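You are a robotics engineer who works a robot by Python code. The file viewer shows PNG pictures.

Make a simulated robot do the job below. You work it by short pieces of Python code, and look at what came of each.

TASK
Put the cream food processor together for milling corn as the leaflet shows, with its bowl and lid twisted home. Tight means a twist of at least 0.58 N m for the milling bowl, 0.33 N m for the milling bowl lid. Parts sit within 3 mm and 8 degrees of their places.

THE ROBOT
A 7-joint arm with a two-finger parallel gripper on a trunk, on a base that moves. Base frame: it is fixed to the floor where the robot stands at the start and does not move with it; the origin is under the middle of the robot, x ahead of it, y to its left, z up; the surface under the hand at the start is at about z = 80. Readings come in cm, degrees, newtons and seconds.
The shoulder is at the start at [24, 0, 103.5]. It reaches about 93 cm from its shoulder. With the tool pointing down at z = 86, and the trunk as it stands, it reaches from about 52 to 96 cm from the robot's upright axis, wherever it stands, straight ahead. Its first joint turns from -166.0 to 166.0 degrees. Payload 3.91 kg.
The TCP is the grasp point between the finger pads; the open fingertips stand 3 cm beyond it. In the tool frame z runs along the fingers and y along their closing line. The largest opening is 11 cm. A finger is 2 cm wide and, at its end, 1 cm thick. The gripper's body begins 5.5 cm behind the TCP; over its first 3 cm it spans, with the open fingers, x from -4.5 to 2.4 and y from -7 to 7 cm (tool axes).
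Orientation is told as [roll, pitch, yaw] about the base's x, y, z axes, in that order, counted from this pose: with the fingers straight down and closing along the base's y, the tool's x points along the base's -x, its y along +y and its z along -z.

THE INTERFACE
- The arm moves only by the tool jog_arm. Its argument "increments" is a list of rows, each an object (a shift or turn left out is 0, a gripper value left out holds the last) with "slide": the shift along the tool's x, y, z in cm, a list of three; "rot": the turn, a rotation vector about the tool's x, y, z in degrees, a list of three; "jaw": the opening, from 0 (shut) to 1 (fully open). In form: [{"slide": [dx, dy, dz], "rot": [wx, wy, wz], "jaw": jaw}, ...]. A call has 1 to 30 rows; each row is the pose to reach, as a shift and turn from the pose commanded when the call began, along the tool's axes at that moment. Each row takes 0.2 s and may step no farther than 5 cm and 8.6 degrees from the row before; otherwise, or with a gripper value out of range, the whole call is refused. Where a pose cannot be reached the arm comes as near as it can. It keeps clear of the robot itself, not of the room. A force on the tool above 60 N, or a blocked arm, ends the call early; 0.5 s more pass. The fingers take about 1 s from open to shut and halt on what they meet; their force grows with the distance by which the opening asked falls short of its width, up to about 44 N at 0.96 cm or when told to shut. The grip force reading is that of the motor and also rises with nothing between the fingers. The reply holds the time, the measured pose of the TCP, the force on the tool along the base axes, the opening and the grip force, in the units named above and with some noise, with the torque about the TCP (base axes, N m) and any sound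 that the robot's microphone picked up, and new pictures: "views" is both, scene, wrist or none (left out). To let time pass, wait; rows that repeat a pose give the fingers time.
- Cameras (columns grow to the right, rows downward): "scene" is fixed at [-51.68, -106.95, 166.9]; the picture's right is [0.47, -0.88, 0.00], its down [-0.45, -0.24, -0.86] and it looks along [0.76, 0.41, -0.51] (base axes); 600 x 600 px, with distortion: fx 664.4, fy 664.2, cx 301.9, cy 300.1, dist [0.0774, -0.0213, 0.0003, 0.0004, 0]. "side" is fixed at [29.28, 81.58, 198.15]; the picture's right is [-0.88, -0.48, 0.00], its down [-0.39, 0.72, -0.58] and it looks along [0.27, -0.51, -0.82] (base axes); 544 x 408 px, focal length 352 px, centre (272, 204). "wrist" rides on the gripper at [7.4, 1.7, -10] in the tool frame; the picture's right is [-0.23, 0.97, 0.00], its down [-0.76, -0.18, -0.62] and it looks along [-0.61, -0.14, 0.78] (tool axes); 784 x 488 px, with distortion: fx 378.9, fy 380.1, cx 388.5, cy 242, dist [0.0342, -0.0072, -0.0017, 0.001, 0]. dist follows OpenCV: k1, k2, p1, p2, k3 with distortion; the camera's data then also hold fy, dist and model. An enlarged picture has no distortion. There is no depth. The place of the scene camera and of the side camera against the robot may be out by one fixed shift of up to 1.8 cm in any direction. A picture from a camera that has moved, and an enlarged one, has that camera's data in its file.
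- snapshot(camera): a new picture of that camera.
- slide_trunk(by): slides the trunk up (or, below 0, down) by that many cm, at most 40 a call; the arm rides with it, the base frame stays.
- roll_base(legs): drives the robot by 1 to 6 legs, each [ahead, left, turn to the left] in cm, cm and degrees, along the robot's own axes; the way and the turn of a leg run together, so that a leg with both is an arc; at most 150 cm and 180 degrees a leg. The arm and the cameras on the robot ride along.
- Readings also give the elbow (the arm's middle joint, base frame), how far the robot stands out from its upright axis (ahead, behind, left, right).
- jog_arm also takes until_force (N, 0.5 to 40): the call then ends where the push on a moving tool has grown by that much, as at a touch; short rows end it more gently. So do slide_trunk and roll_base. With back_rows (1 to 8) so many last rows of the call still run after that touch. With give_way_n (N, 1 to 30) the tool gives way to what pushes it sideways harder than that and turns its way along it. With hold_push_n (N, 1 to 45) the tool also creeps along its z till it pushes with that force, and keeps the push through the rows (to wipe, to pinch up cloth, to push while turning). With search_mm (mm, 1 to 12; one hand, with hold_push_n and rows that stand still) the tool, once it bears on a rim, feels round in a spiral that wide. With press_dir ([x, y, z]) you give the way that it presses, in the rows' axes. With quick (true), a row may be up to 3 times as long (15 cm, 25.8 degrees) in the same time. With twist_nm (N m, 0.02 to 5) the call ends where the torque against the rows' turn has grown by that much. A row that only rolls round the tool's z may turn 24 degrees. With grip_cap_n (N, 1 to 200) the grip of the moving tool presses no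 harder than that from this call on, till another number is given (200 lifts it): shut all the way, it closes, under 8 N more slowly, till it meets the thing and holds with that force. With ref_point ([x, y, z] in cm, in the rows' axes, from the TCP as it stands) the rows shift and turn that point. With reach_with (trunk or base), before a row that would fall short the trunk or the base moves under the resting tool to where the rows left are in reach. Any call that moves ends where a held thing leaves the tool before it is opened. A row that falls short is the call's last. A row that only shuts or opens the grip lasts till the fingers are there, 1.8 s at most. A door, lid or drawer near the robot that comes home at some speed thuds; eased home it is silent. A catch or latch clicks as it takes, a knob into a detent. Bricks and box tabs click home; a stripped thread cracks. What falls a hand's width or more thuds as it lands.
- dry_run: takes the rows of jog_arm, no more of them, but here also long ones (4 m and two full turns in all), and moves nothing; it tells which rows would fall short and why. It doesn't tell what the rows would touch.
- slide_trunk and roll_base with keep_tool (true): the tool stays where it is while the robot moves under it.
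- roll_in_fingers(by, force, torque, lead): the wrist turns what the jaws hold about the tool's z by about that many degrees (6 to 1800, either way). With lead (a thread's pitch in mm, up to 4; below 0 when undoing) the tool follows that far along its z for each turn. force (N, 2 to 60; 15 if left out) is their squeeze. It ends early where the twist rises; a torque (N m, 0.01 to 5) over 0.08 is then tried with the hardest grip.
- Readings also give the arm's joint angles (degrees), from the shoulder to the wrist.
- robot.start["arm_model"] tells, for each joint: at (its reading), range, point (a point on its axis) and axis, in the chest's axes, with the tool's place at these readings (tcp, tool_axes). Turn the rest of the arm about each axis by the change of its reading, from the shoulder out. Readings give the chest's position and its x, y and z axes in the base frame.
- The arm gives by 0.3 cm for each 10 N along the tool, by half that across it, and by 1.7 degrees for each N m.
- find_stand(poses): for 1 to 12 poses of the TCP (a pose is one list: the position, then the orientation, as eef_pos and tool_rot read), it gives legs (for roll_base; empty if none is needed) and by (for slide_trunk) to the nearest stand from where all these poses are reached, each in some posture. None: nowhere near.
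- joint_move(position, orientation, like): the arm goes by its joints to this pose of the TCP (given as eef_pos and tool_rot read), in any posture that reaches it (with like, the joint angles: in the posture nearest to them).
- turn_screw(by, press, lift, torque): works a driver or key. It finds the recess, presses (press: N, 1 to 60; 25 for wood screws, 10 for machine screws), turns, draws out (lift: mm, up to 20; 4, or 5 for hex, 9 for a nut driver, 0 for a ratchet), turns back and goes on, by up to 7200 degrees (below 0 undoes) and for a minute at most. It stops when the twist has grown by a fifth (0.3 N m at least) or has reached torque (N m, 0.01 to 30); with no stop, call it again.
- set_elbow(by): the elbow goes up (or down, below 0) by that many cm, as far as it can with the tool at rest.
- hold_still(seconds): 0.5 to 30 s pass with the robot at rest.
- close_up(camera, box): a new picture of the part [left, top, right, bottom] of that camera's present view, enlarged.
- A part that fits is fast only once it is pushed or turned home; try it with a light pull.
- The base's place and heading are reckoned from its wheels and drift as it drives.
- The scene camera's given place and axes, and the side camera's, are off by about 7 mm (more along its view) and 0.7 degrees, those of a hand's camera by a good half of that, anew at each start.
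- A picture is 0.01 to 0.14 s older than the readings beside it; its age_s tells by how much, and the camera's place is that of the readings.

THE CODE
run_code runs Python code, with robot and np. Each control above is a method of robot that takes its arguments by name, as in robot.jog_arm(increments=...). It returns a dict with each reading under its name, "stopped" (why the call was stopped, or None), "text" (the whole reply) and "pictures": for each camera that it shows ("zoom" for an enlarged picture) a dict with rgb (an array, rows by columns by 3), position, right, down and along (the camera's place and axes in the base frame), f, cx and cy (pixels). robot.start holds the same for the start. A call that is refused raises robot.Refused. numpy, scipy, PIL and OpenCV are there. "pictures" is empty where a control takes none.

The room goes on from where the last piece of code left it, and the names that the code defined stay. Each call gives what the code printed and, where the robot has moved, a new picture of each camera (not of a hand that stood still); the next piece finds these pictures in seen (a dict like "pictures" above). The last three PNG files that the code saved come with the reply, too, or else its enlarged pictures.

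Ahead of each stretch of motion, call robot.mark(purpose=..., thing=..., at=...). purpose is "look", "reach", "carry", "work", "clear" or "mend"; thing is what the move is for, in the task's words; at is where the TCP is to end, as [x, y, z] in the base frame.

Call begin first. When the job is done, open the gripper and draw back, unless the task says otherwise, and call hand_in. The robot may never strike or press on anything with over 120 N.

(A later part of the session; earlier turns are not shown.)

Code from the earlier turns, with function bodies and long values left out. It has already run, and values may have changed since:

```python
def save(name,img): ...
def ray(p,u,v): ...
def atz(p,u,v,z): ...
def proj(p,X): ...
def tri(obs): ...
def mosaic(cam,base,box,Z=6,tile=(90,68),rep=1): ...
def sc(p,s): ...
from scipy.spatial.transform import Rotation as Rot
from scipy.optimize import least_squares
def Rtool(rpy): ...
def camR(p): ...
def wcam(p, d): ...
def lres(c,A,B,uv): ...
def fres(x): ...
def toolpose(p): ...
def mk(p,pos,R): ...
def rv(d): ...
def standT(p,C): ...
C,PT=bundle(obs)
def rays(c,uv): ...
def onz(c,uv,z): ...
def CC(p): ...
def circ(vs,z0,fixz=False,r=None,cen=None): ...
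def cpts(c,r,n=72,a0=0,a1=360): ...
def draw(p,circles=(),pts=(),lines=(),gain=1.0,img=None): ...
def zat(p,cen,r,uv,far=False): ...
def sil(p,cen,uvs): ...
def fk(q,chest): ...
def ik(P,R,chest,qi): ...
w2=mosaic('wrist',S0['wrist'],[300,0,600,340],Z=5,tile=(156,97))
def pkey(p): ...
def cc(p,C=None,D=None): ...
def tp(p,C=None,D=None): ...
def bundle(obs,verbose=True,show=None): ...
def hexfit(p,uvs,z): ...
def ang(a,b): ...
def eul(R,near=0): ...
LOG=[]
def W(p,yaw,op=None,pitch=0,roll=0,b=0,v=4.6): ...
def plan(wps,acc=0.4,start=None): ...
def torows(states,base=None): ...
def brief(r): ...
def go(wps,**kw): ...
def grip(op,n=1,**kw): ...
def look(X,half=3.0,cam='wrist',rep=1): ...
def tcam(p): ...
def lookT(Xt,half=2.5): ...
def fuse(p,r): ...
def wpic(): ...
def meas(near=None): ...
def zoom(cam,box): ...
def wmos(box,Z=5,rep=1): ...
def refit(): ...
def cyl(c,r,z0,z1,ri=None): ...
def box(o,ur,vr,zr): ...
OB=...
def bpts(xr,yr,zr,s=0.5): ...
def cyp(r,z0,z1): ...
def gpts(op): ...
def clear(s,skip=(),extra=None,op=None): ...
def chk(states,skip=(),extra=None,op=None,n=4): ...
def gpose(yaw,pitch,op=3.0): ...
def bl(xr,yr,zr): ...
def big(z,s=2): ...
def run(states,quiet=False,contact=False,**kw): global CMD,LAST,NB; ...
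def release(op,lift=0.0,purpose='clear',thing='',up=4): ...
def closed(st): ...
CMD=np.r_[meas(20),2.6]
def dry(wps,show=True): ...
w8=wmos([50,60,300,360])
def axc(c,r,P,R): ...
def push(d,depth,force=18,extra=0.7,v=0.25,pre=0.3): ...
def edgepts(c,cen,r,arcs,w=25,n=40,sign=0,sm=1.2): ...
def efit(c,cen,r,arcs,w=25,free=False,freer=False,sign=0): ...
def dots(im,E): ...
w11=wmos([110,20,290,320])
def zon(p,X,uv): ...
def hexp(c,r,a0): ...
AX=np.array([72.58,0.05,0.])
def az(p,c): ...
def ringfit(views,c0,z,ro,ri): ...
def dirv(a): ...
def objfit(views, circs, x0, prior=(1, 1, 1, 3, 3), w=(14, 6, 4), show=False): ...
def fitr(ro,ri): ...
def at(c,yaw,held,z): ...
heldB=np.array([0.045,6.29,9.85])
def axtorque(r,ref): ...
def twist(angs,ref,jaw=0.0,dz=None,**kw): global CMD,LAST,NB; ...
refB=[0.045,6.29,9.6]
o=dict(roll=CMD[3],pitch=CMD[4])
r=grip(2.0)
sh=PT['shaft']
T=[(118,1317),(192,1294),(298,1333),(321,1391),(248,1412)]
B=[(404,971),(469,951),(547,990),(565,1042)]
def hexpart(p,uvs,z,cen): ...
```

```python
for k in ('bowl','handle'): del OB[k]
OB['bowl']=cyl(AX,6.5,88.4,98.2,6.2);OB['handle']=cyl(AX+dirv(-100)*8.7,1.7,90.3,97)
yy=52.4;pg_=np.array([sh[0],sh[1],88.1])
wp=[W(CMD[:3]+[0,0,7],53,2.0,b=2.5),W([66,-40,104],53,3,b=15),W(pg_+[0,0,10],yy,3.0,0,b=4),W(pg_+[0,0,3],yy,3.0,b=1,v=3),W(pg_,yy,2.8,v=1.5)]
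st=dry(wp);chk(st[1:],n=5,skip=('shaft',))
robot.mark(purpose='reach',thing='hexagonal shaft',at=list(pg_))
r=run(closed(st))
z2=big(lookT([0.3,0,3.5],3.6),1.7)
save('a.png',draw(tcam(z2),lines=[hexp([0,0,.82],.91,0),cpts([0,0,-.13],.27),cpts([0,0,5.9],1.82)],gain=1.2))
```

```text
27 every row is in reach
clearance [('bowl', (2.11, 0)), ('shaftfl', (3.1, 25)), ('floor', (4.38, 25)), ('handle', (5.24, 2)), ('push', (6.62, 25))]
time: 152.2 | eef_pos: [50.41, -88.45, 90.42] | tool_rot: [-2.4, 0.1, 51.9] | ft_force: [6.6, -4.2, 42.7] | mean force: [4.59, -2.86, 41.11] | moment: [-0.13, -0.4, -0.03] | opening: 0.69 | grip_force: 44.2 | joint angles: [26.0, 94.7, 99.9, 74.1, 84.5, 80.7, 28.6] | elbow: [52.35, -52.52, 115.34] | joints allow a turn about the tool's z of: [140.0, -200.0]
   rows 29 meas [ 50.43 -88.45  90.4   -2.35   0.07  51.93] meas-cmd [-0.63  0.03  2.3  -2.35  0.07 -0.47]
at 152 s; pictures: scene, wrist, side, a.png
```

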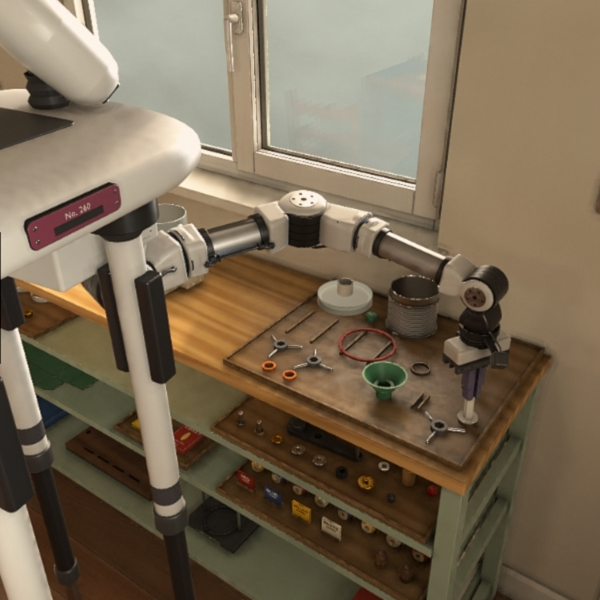

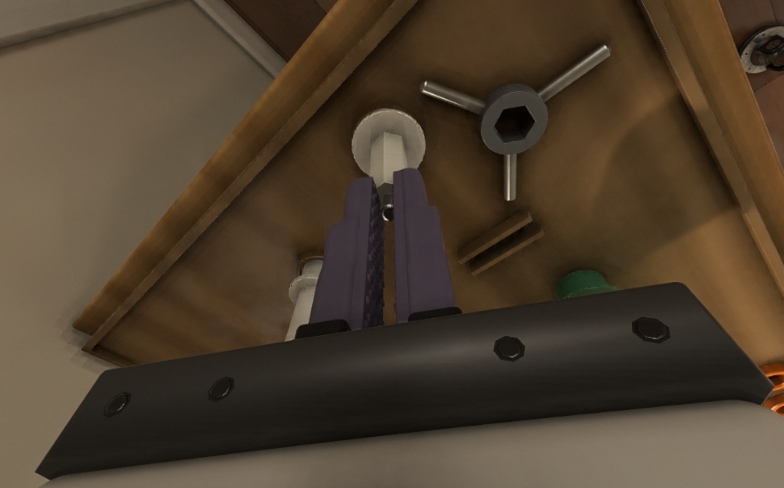

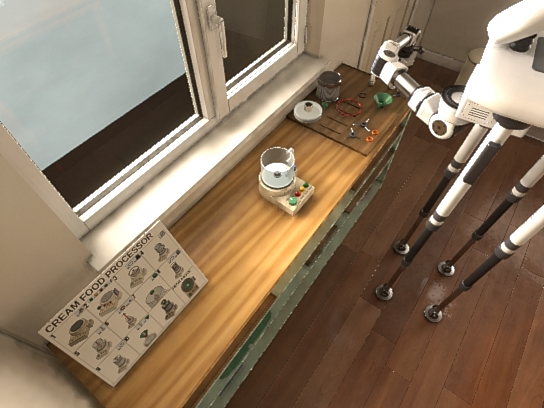

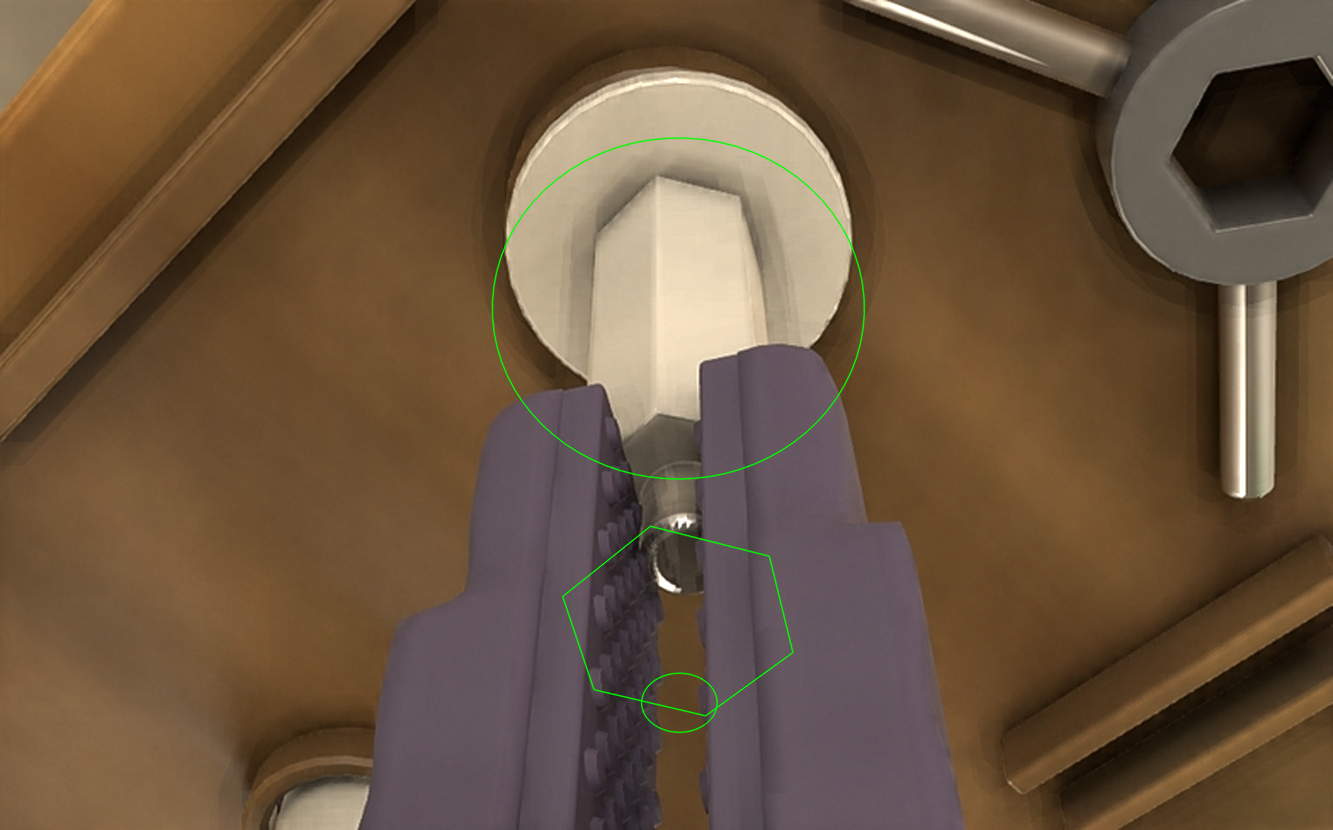

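```python
robot.mark(purpose='mend',thing='hexagonal shaft',at=list(pg_))
o=dict(roll=CMD[3],pitch=CMD[4])
r=run(plan([W(CMD[:3]+[0.35,0,2.25],CMD[5],v=1,**o)]),contact=True)
ss_=big(look(sh-[0,0,3],5,'scene',rep=2),2);save('c.png',draw(ss_,pts=[sh,sh-[0,0,6.05]],gain=1.3)[200:1000,300:900])
```

```text
time: 153.2 | eef_pos: [50.66, -88.39, 90.37] | tool_rot: [-1.4, 0.6, 51.6] | ft_force: [3.0, -5.7, -0.6] | moment: [-0.48, -0.25, 0.03] | opening: 0.69 | grip_force: 44.2 | joint angles: [25.4, 94.8, 99.5, 74.3, 83.6, 81.0, 29.1] | elbow: [52.38, -52.0, 115.33] | joints allow a turn about the tool's z of: [140.0, -200.0]
   rows 3 meas [ 50.64 -88.39  90.39  -1.38   0.59  51.71] meas-cmd [-0.76  0.1   0.04 -1.38  0.59 -0.69]
at 153 s; pictures: scene, wrist, side, c.png
```

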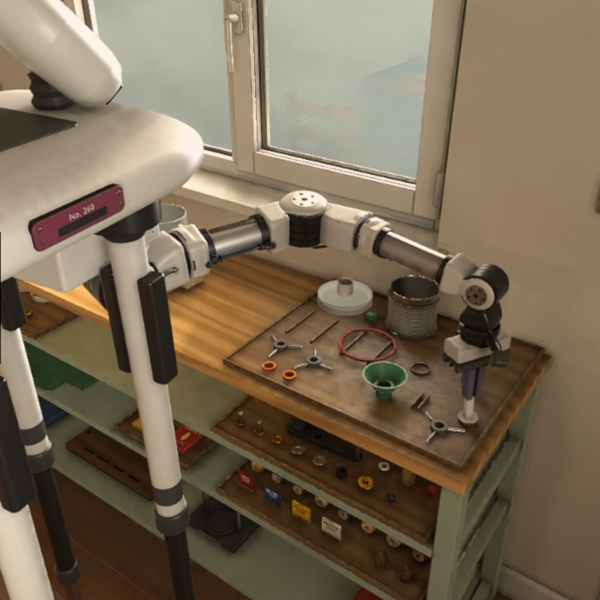

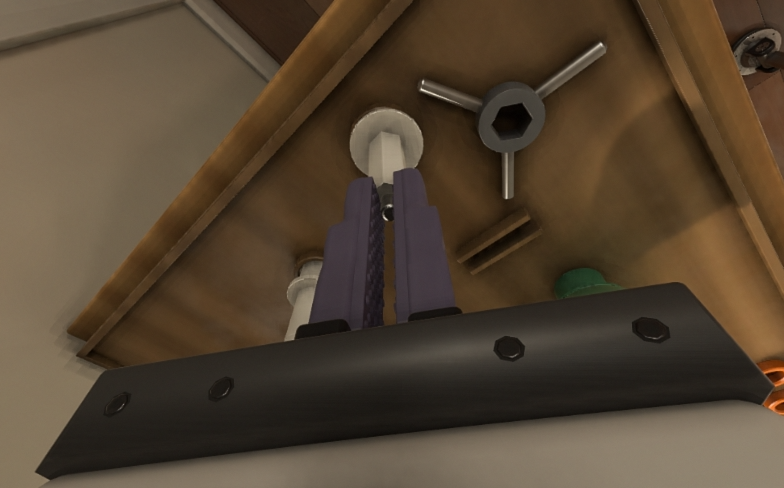

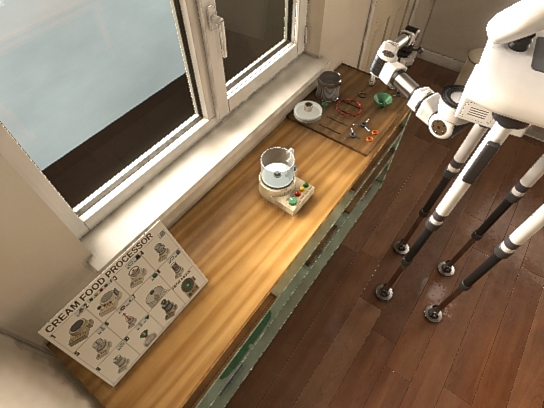

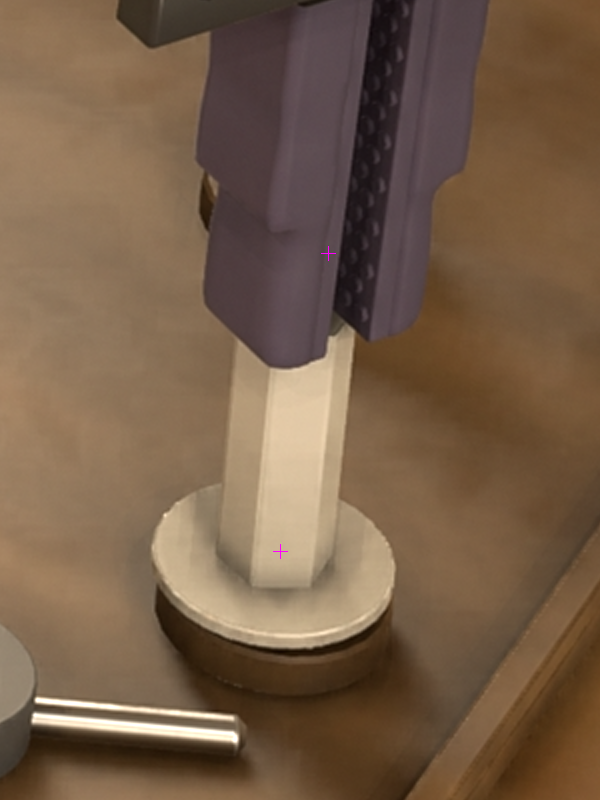

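```python
KP=np.diag([.5,.5,.2,.3,.3,.7])**2
def run(states,quiet=False,contact=False,**kw):
    global CMD,LAST,KP
    states=np.atleast_2d(states)
    assert len(states)<=30,len(states)
    c0=CMD.copy()
    r=robot.jog_arm(increments=torows(states),**kw);LAST=r
    CMD=states[-1].copy();m=meas(r['tool_rot'][2]+360*np.round((states[len(states)//2][5]-r['tool_rot'][2])/360))
    LOG.append((CMD.copy(),m,r))
    if not quiet: print(brief(r));print('   rows',len(states),'meas',m,'meas-cmd',m-CMD[:6])
    F=np.array(r.get('mean force',r['ft_force']))
    dp=CMD[:3]-c0[:3];A=np.eye(6);A[:3,3:]=-np.radians(1)*np.array([[0,-dp[2],dp[1]],[dp[2],0,-dp[0]],[-dp[1],dp[0],0]]);KP=A@KP@A.T+np.diag([.01,.01,.01,.005,.005,.005])**2
    if r['stopped'] or 'hold_push_n' in kw or 'give_way_n' in kw or 'out of reach' in r['text']:
        zt=Rtool(m[3:6])[:,2]
        if "lies on the row's line" in r['text'] and np.abs(states[:,3:6]-c0[3:6]).max()<0.6:
            CMD[:3]=m[:3]-0.015*F-0.025*(F@zt)*zt;KP[:3,:]=0;KP[:,:3]=0;KP[:3,:3]=np.eye(3)*0.13**2
        else:
            CMD[:6]=m;CMD[:3]-=0.015*F+0.025*(F@zt)*zt;KP=np.diag([.13,.13,.15,.2,.2,.3])**2
    elif np.linalg.norm(F)<3 and (len(states)>3 or contact=='upd'):
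        z=np.r_[m[:3]-CMD[:3],np.degrees(Rot.from_matrix(Rtool(m[3:6])@Rtool(CMD[3:6]).T).as_rotvec())]
        K=KP@np.linalg.inv(KP+np.diag([.09,.09,.09,.2,.2,.2])**2);e=K@z;KP=(np.eye(6)-K)@KP
        CMD[:3]+=e[:3];CMD[3:6]=eul(rv(e[3:])@Rtool(CMD[3:6]),CMD[5])
    return r
KP=np.diag([.1,.1,.1,.1,.1,.6])**2;dp=np.array([-26.7,-84.8,-10.]);A=np.eye(6);A[:3,3:]=-np.radians(1)*np.array([[0,-dp[2],dp[1]],[dp[2],0,-dp[0]],[-dp[1],dp[0],0]]);KP=A@KP@A.T
s=CMD.copy();s[6]=3.4
r=run([s,s],contact='upd');print(CMD,np.sqrt(np.diag(KP)))
z2=big(lookT([0.3,0,4.5],3.6),1.7)
save('a.png',draw(z2,lines=[hexp([sh[0],sh[1],87.28],.91,-7.6),cpts(sh,.27),cpts([sh[0],sh[1],82.2],1.82)],gain=1.2))
```

```text
time: 154.5 | eef_pos: [50.55, -88.33, 90.51] | tool_rot: [-1.5, 0.6, 51.7] | ft_force: [-0.2, 0.1, 0.3] | mean force: [0.6, -0.39, -0.23] | moment: [0.0, 0.03, -0.01] | opening: 3.35 | grip_force: 0.1 | joint angles: [25.3, 94.8, 99.5, 74.6, 83.8, 80.8, 29.0] | elbow: [52.42, -51.98, 115.44] | joints allow a turn about the tool's z of: [140.0, -200.0]
   rows 2 meas [ 50.55 -88.34  90.49  -1.54   0.66  51.71] meas-cmd [-0.86  0.15  0.14 -1.54  0.66 -0.69]
[ 50.55 -88.3   90.54  -0.28   0.07  51.81   3.4 ] [0.08 0.07 0.08 0.07 0.09 0.08]
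at 155 s; pictures: scene, wrist, side, a.png
```

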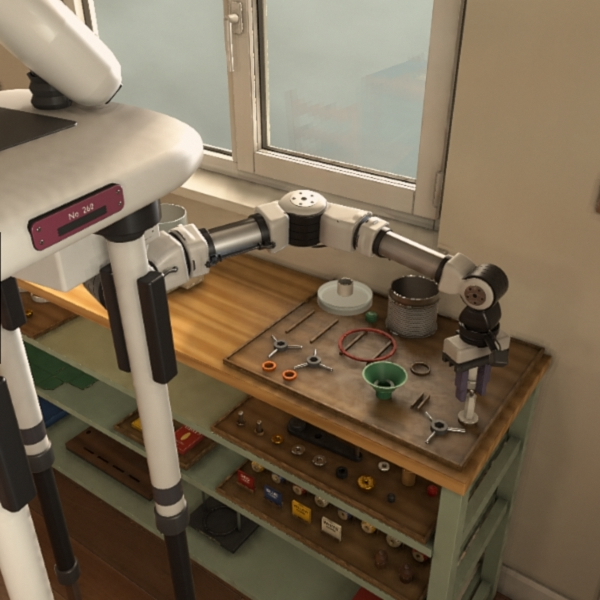

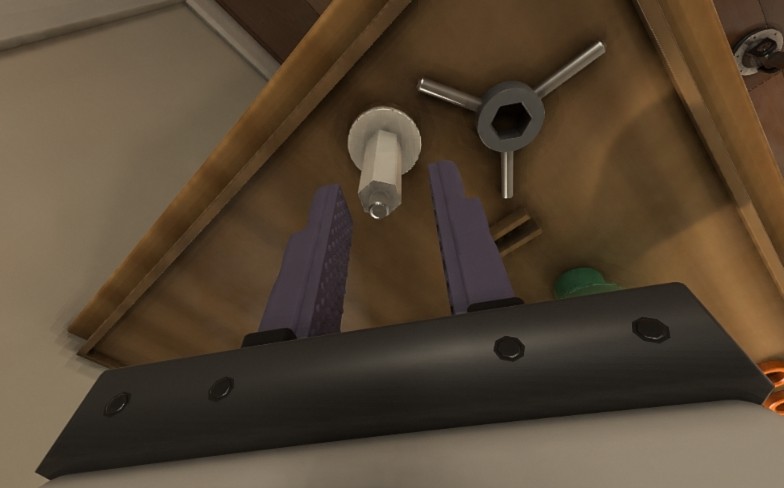

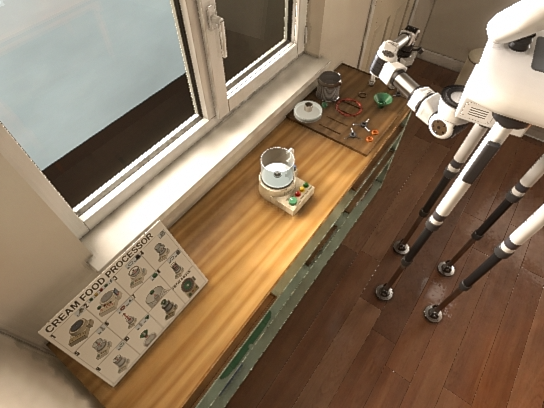

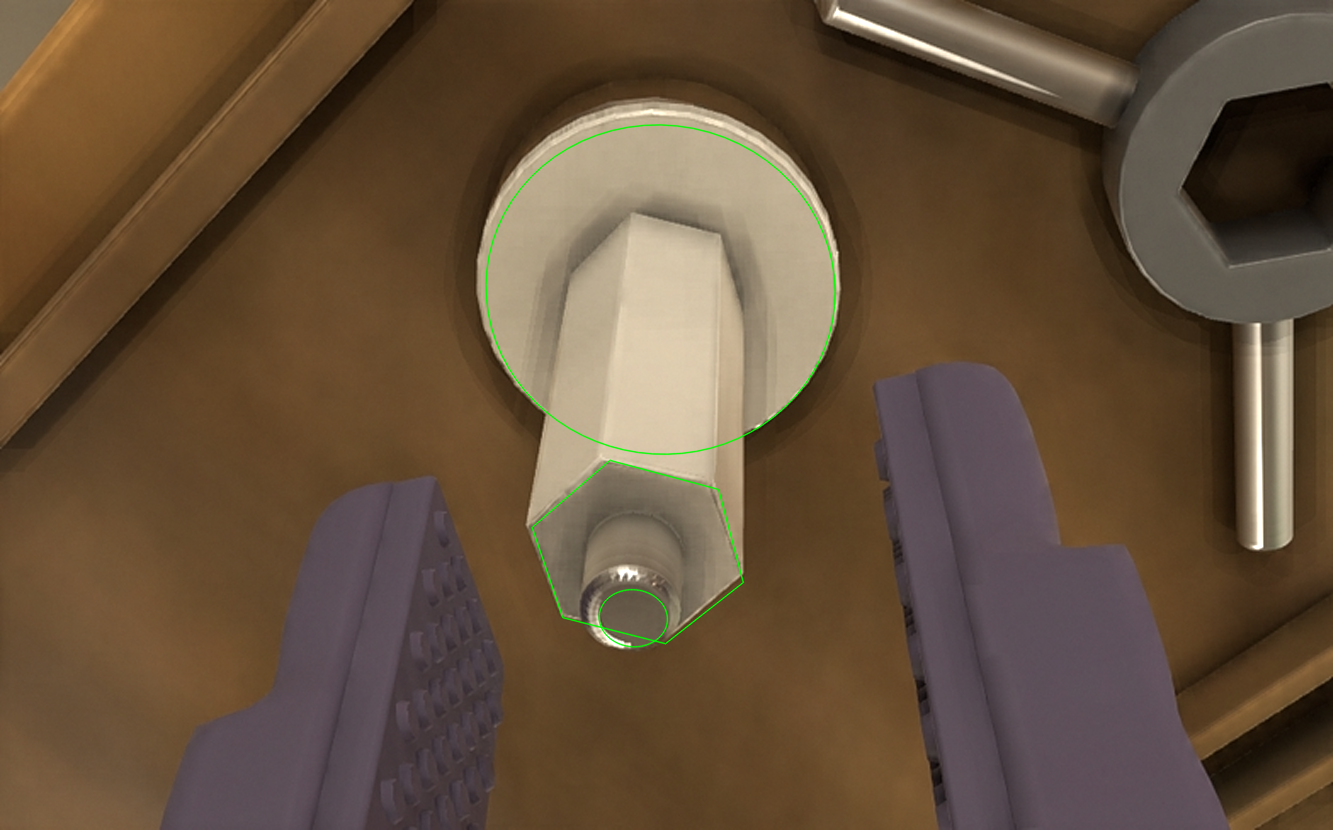

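```python
print(LAST['text'])
for c,m,r in LOG[-5:]:
    q=np.array(r['joint angles']);ch=np.array(r['chest position']);Ac=np.array(r['chest axes']).T
    p,Rr,_,_=fk(q,np.zeros(3));print(ch,r['chest axes'],r['robot x, y, heading'],'fk',Ac@p+ch,eul(Ac@Rr,50),'read',r['eef_pos'],r['tool_rot'])
```

```text
time: 154.5
eef_pos: [50.55, -88.33, 90.51]
tool_rot: [-1.5, 0.6, 51.7]
ft_force: [-0.2, 0.1, 0.3]
mean force: [0.6, -0.39, -0.23]
moment: [0.0, 0.03, -0.01]
opening: 3.35
grip_force: 0.1
joint angles: [25.3, 94.8, 99.5, 74.6, 83.8, 80.8, 29.0]
elbow: [52.42, -51.98, 115.44]
joints allow a turn about the tool's z of: [140.0, -200.0]
trunk travel left (down, up): [-64.4, 3.9]
robot x, y, heading: [-2.4, -33.25, -0.2]
stands out: [61.6, 34.0, 34.0, 61.6]
chest position: [11.48, -33.44, 112.78]
chest axes: [[1.0, -0.0021, 0.0], [0.0021, 1.0, 0.0], [0.0, 0.0, 1.0]]
[ 11.47 -33.53 112.93] [[1.0, -0.0021, -0.0002], [0.0021, 1.0, 0.0], [0.0002, 0.0, 1.0]] [-2.41, -33.25, -0.2] fk [78.5   1.99 98.58] [  0.08   0.09 107.89] read [78.71, 2.06, 98.5] [0.1, 0.1, 107.9]
[ 11.45 -33.53 112.94] [[1.0, -0.0021, 0.0], [0.0021, 1.0, 0.0], [0.0, 0.0, 1.0]] [-2.41, -33.25, -0.2] fk [77.63 -3.89 98.36] [-0.03 -0.04 52.66] read [77.73, -3.9, 98.36] [-0.1, -0.1, 52.7]
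[ 11.28 -33.19 112.98] [[1.0, -0.0021, 0.0021], [0.0021, 1.0, -0.0023], [-0.0021, 0.0023, 1.0]] [-2.39, -33.26, -0.2] fk [ 50.31 -88.49  90.37] [-2.27  0.16 51.84] read [50.41, -88.45, 90.42] [-2.4, 0.1, 51.9]
[ 11.56 -33.46 112.87] [[1.0, -0.0023, -0.0003], [0.0023, 1.0, 0.0004], [0.0003, -0.0004, 1.0]] [-2.41, -33.25, -0.2] fk [ 50.6  -88.4   90.33] [-1.29  0.64 51.84] read [50.66, -88.39, 90.37] [-1.4, 0.6, 51.6]
[ 11.48 -33.44 112.78] [[1.0, -0.0021, 0.0], [0.0021, 1.0, 0.0], [0.0, 0.0, 1.0]] [-2.4, -33.25, -0.2] fk [ 50.49 -88.39  90.25] [-1.53  0.71 51.72] read [50.55, -88.33, 90.51] [-1.5, 0.6, 51.7]
at 155 s; pictures: none, as the robot has not moved
```

```python
CMD[3:5]=0
st=plan([W([sh[0],sh[1],90.2],52.4,3.4,b=.3,v=.5),W([sh[0],sh[1],88.1],52.4,3.2,v=.5)])
c_=CMD.copy();KP_=KP.copy();KP=np.diag([.08,.08,.08,.001,.001,.08])**2
r=run(st,until_force=5)
```

```text
time: 156.7 | eef_pos: [50.94, -88.32, 87.92] | tool_rot: [-0.3, 0.2, 52.3] | ft_force: [-0.6, 0.1, 0.1] | moment: [0.02, 0.02, 0.0] | opening: 3.26 | grip_force: 0.1 | joint angles: [26.3, 92.8, 100.9, 72.1, 84.2, 80.3, 30.0] | elbow: [52.22, -52.57, 114.08] | joints allow a turn about the tool's z of: [140.0, -200.0]
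   rows 6 meas [ 50.95 -88.3   87.94  -0.25   0.12  52.32] meas-cmd [-0.1   0.19 -0.16 -0.25  0.12 -0.08]
at 157 s; pictures: scene, wrist, side
```

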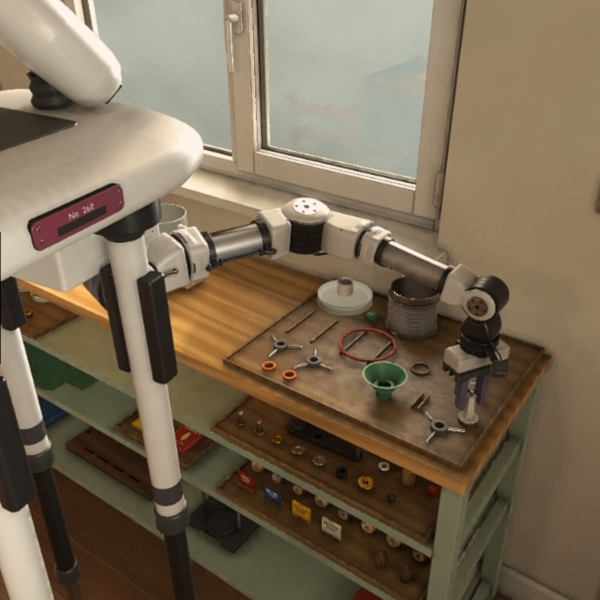

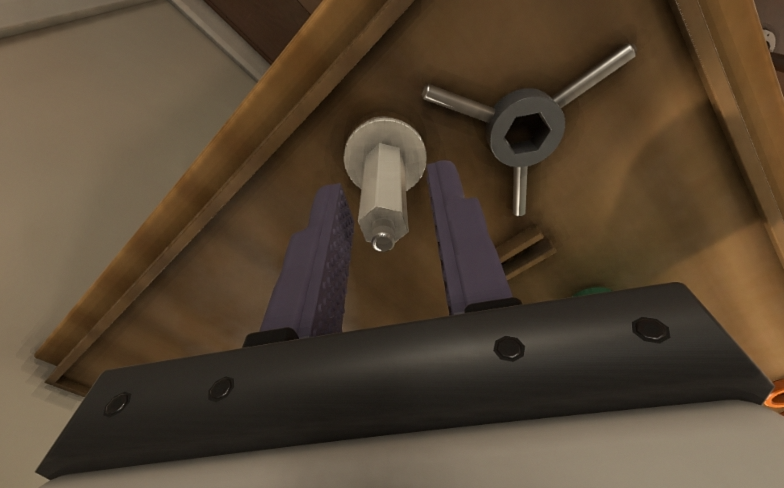

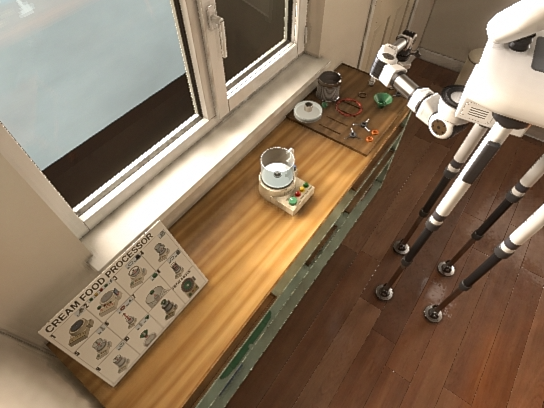

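```python
s=CMD.copy();s[:3]+=[0.05,-0.1,0];s[6]=2.4;s2=s.copy();s2[6]=0
r=run([s,s,s2]);assert 1.4<r['opening']<1.7
z2=big(lookT([0.3,0,3.5],3.6),1.7);zs=CMD[2]-80.72;print('bottom at tool z',zs)
save('b.png',draw(tcam(z2),lines=[hexp([0,0,zs-6.56],.91,0),cpts([0,0,zs-7.51],.27),cpts([0,0,zs-1.48],1.85)],gain=1.2))
SPt=np.vstack([cpts([0,0,zs],1.35,16),cpts([0,0,zs-1.3],1.9,16)]);y2=51.3
ph=AX+[0,0,90.42+4+zs]
wp=[W(CMD[:3]+[0,0,15],52.4,0,b=7,v=3.5),W([66,-35,109],52,b=15),W([ph[0],ph[1],109],y2,b=2.5),W(ph,y2,v=2)]
st=dry(wp);chk(st[2:],n=5,skip=('shaft','shaftfl'),op=1.6,extra=SPt)
robot.mark(purpose='carry',thing='hexagonal shaft',at=list(ph-[0,0,5.05]))
r=run(st)
z3=big(lookT([0.3,0,7],3.2),1.7);P,R=tp(z3)
save('a.png',draw(z3,lines=[hexp(AX+[0,0,90.42],.9,-8.7),cpts(AX+[0,0,89.85],1.75),axc([0,0,zs-1.48],1.85,P,R)],gain=1.0))
```

```text
time: 157.6 | eef_pos: [51.13, -88.61, 87.94] | tool_rot: [-0.3, 0.2, 52.3] | ft_force: [-0.1, -0.9, 0.2] | mean force: [-0.25, -0.19, -0.1] | moment: [-0.03, 0.02, 0.01] | opening: 1.49 | grip_force: 43.5 | joint angles: [26.6, 92.7, 100.8, 71.4, 84.1, 80.4, 30.3] | elbow: [52.06, -52.74, 114.01] | joints allow a turn about the tool's z of: [140.0, -200.0]
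   rows 3 meas [ 51.12 -88.6   87.92  -0.25   0.09  52.32] meas-cmd [ 0.06 -0.09 -0.1  -0.25  0.09 -0.07]
bottom at tool z 7.308559147654478
29 every row is in reach
clearance [('bowl', (3.52, 20)), ('pinC', (3.97, 26)), ('handle', (4.69, 20)), ('disc', (5.52, 26)), ('bring', (5.82, 26))]
time: 163.8 | eef_pos: [72.54, 0.16, 101.49] | tool_rot: [-0.1, -0.2, 51.2] | ft_force: [0.1, -0.3, 0.3] | moment: [0.01, 0.01, 0.01] | opening: 1.49 | grip_force: 43.6 | joint angles: [-71.0, 97.9, 86.1, 74.2, 83.6, 95.7, 124.8] | elbow: [36.54, -0.69, 117.64] | joints allow a turn about the tool's z of: [40.0, -300.0]
   rows 29 meas [ 72.56   0.16 101.48  -0.07  -0.13  51.22] meas-cmd [-0.02  0.11 -0.25 -0.07 -0.13 -0.08]
at 164 s; pictures: scene, wrist, side, b.png, a.png
```

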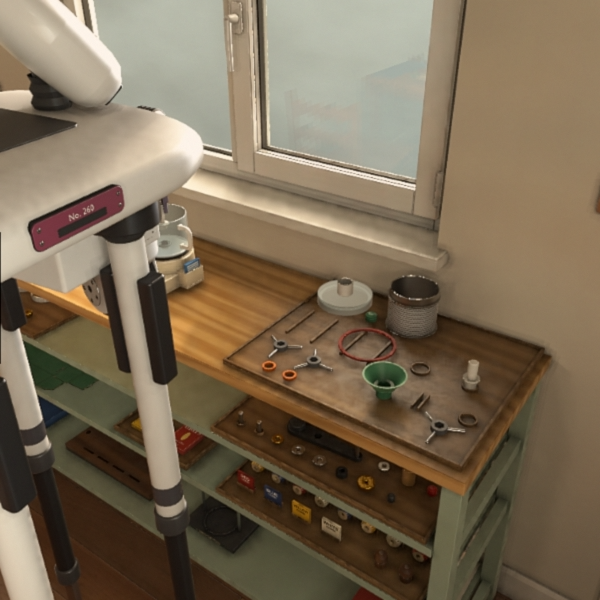

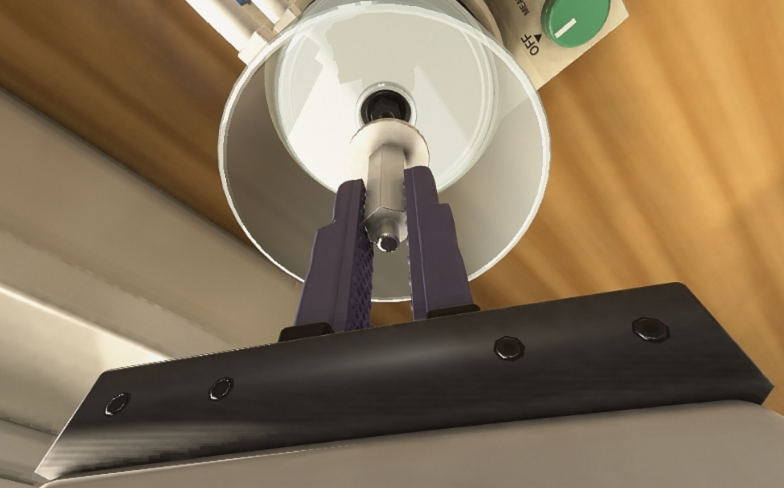

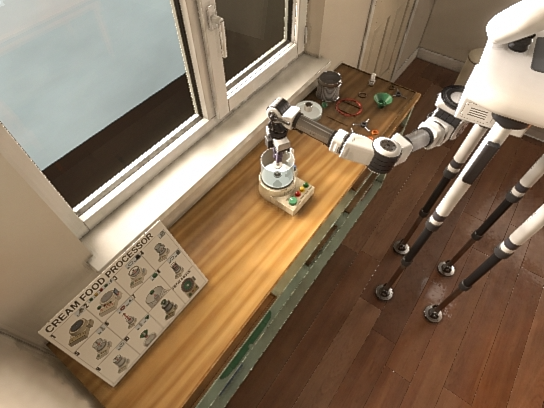

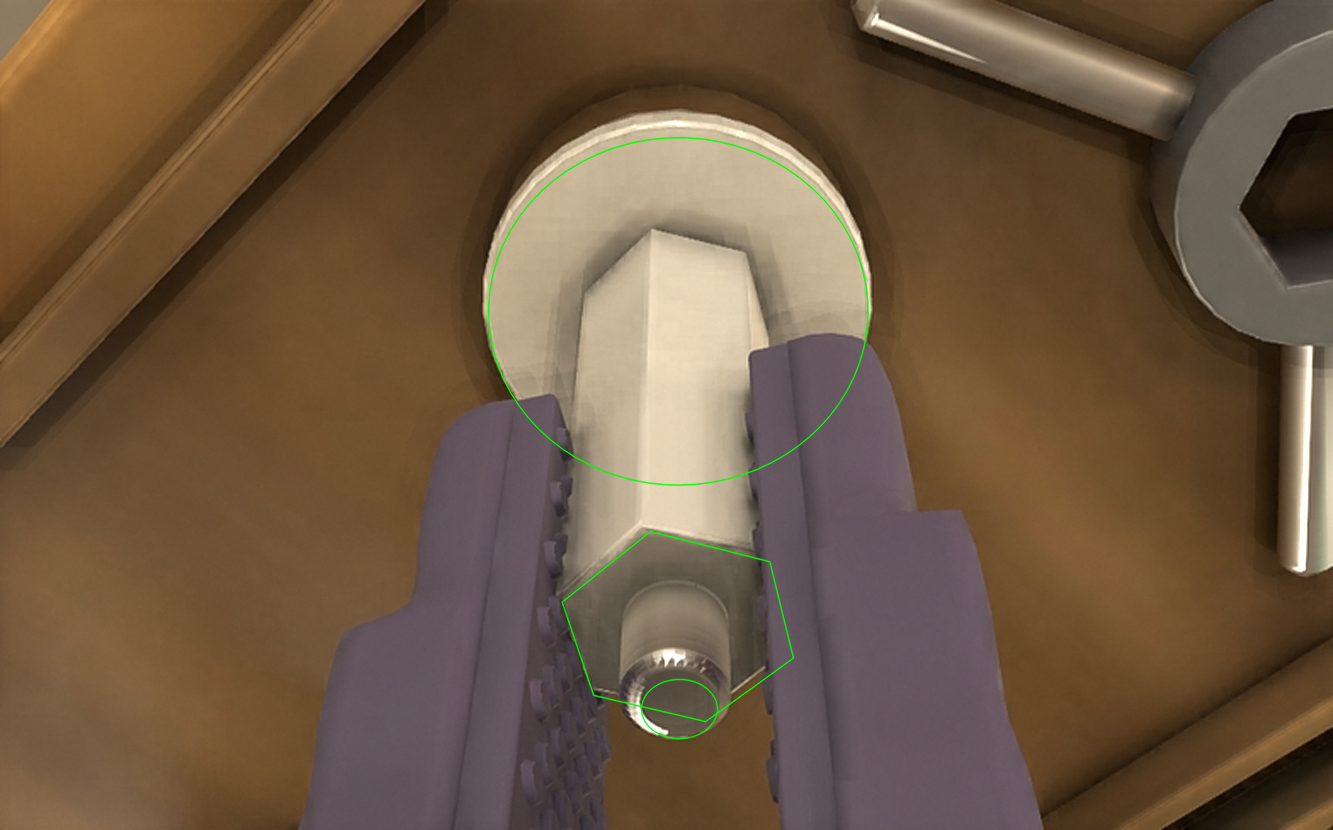

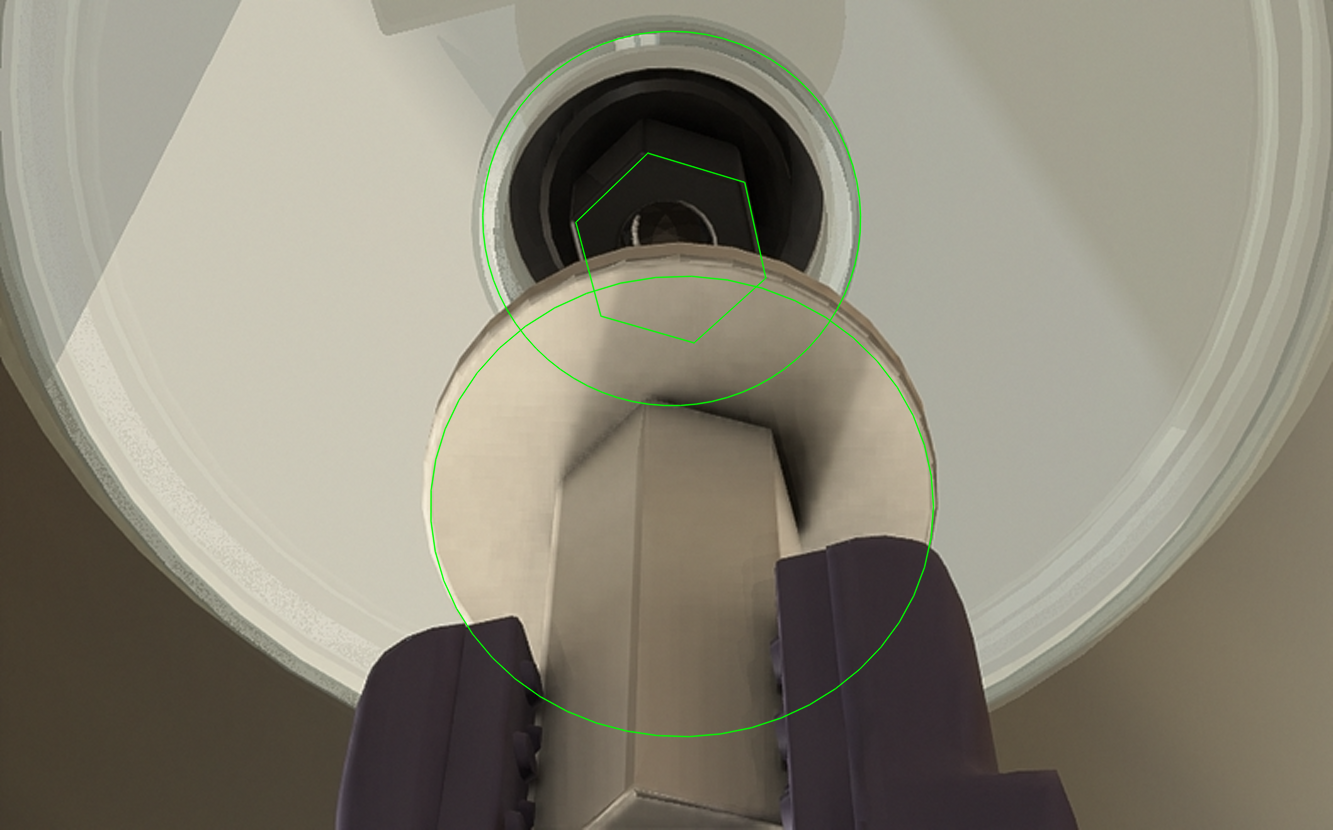

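```python
zs=7.22
ft=hexpart(tcam(z2),[(653,229),(747,252),(584,292)],zs-1.48,[0,0]);tp_=hexpart(tcam(z2),[(643,524),(559,595),(594,690),(767,668)],zs-6.56,[0,0]);print(ft,tp_,onz(tcam(z2),[(677,705)],zs-7.51))
fl,sd,E=efit(tcam(z3),[0.1,0,zs-1.15],1.88,[(-60,80)],w=12);print('flange low edge',fl,sd)
heldS=np.array([0.09,-0.01,zs])
tg=onz(cc(z3),[(667,245)],90.42)[0];d=tg-(P+R@heldS);print(tg,d)
robot.mark(purpose='work',thing='hexagonal shaft',at=list(CMD[:3]+d-[0,0,1.05]))
z0=LAST['eef_pos'][2]+d[2]
r=push(d,1.05,force=15,extra=0.8)
print('depth',z0-r['eef_pos'][2])
ss_=big(look(AX+[0,0,92],5,'scene',rep=2),2);save('c.png',draw(ss_)[200:900,480:1000])
```

```text
(array([ 0.11,  0.02, -1.43,  0.93]), 0.005) (array([ 0.09, -0.06,  3.54,  0.86]), 0.056) [[ 0.11  0.01 -0.29]]
flange low edge [0.11 0.01 6.07 1.88] 0.005935564708535979
[72.57 -0.01 90.42] [ 0.03 -0.1  -3.84]
time: 167.2 | eef_pos: [72.59, -0.06, 96.65] | tool_rot: [-0.4, -0.5, 51.3] | ft_force: [0.8, 1.0, 11.2] | moment: [0.01, 0.05, -0.01] | opening: 1.49 | grip_force: 43.9 | joint angles: [-71.5, 94.1, 88.9, 76.1, 86.5, 91.6, 123.9] | elbow: [36.31, -0.72, 115.45] | joints allow a turn about the tool's z of: [40.0, -300.0]
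   rows 12 meas [72.57 -0.04 96.63 -0.26 -0.53 51.31] meas-cmd [-0.03 -0.03  0.67 -0.26 -0.54  0.  ]
depth 0.9993858820802188
at 167 s; pictures: scene, wrist, side, c.png
```

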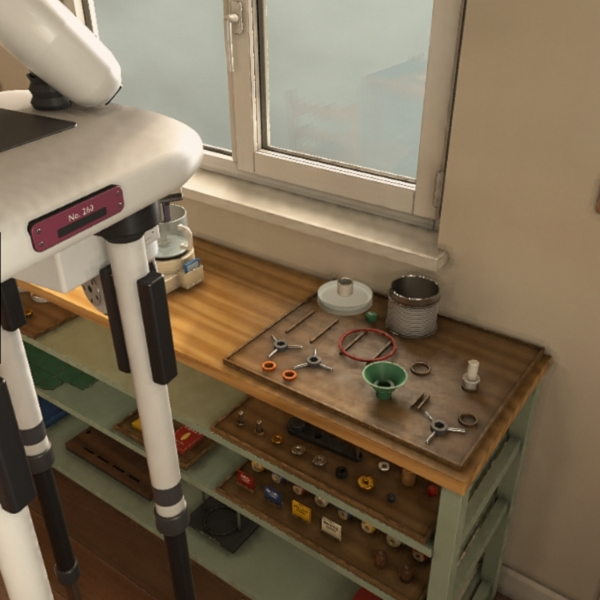

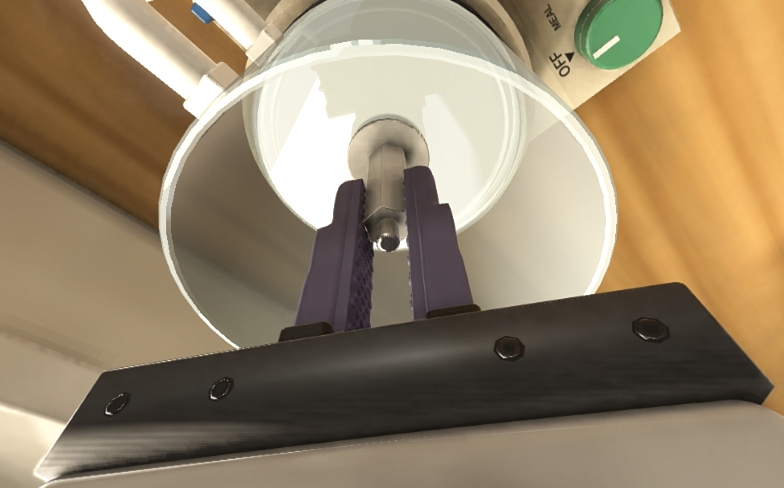

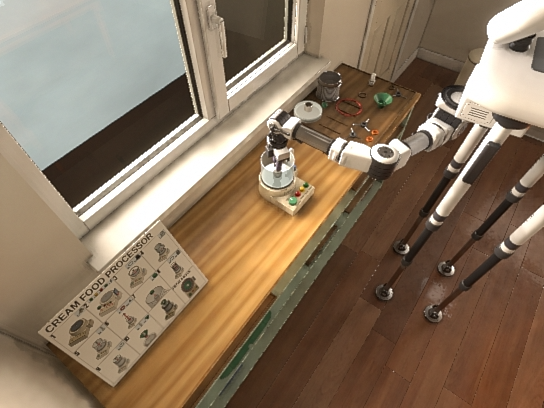

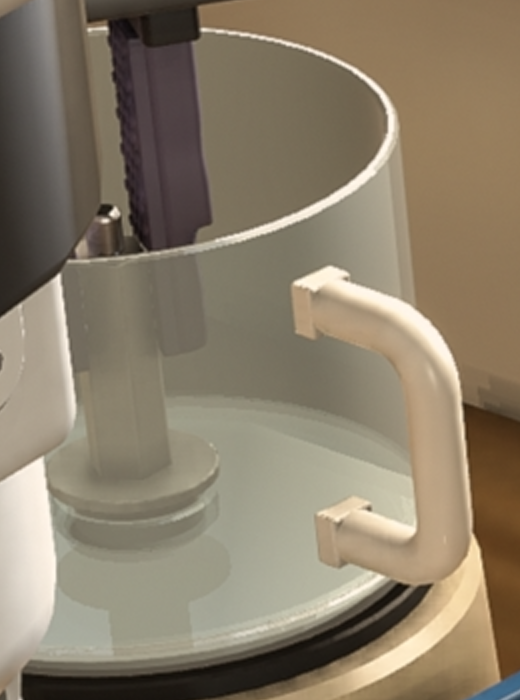

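```python
release(2.8,0.6,thing='hexagonal shaft',up=6)
for k in ('shaft','shaftfl','pinC'): del OB[k]
OB['shaft']=cyl(AX,.95,89,96.95)
def sig(st):
    dp=st[-1][:3]-CMD[:3];A=np.eye(6);A[:3,3:]=-np.radians(1)*np.array([[0,-dp[2],dp[1]],[dp[2],0,-dp[0]],[-dp[1],dp[0],0]]);return np.sqrt(np.diag(A@KP@A.T))
hb1=hexfit(w2,[(1112,494),(1164,488),(1185,526),(1155,574),(1103,582),(1083,543)],PT['b1'][2]);print(hb1,PT['b1'])
def pick_beater(name,yy,label):
    c=PT[name];pg_=c+[0,0,2.27]-Rtool([0,0,yy])@[0.5,0,0]
    wp=[W([CMD[0],CMD[1],105],CMD[5],b=2.5),W([pg_[0]+5,pg_[1]+14,101],yy,4.6,b=10),W(pg_+[0,0,8],yy,4.6,0,b=4),W(pg_+[0,0,2],yy,4.6,b=1,v=2.5),W(pg_,yy,4.4,v=1.0)]
    st=dry(wp);chk(st[1:],n=4);print('sigma',sig(st))
    assert sig(st)[:3].max()<0.16
    robot.mark(purpose='reach',thing=label,at=list(pg_))
    r=run(closed(st))
    z=big(lookT([0.6,0,2.8],3.0),1.7)
    save('a.png',draw(tcam(z),lines=[hexp([.5,0,2.27],1.0,30),cpts([.5,0,2.27],1.55),cpts([.5,0,3.55],1.58)],gain=1.2));return z
z2=pick_beater('b1',54.7,'first beater')
```

```text
(array([ 55.87, -44.47]), 24.6, 1.008) [ 55.84 -44.49  81.99]
19 every row is in reach
clearance [('floor', (0.54, 17)), ('shaft', (1.33, 0)), ('bowl', (3.06, 2)), ('handle', (3.72, 3))]
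sigma [0.06 0.05 0.05 0.01 0.01 0.05]
time: 173.2 | eef_pos: [56.19, -44.09, 84.15] | tool_rot: [0.0, 0.1, 54.5] | ft_force: [0.1, 0.8, 0.3] | mean force: [-0.02, -0.28, -0.03] | moment: [-0.04, -0.01, 0.0] | opening: 3.1 | grip_force: 44.0 | joint angles: [-46.5, 91.2, 105.7, 129.2, 99.2, 77.0, 41.7] | elbow: [48.5, -9.81, 113.18] | joints allow a turn about the tool's z of: [130.0, -220.0]
   rows 21 meas [ 56.17 -44.09  84.17  -0.08   0.11  54.57] meas-cmd [ 0.04 -0.01 -0.09 -0.08  0.11 -0.13]
at 173 s; pictures: scene, wrist, side, a.png
```

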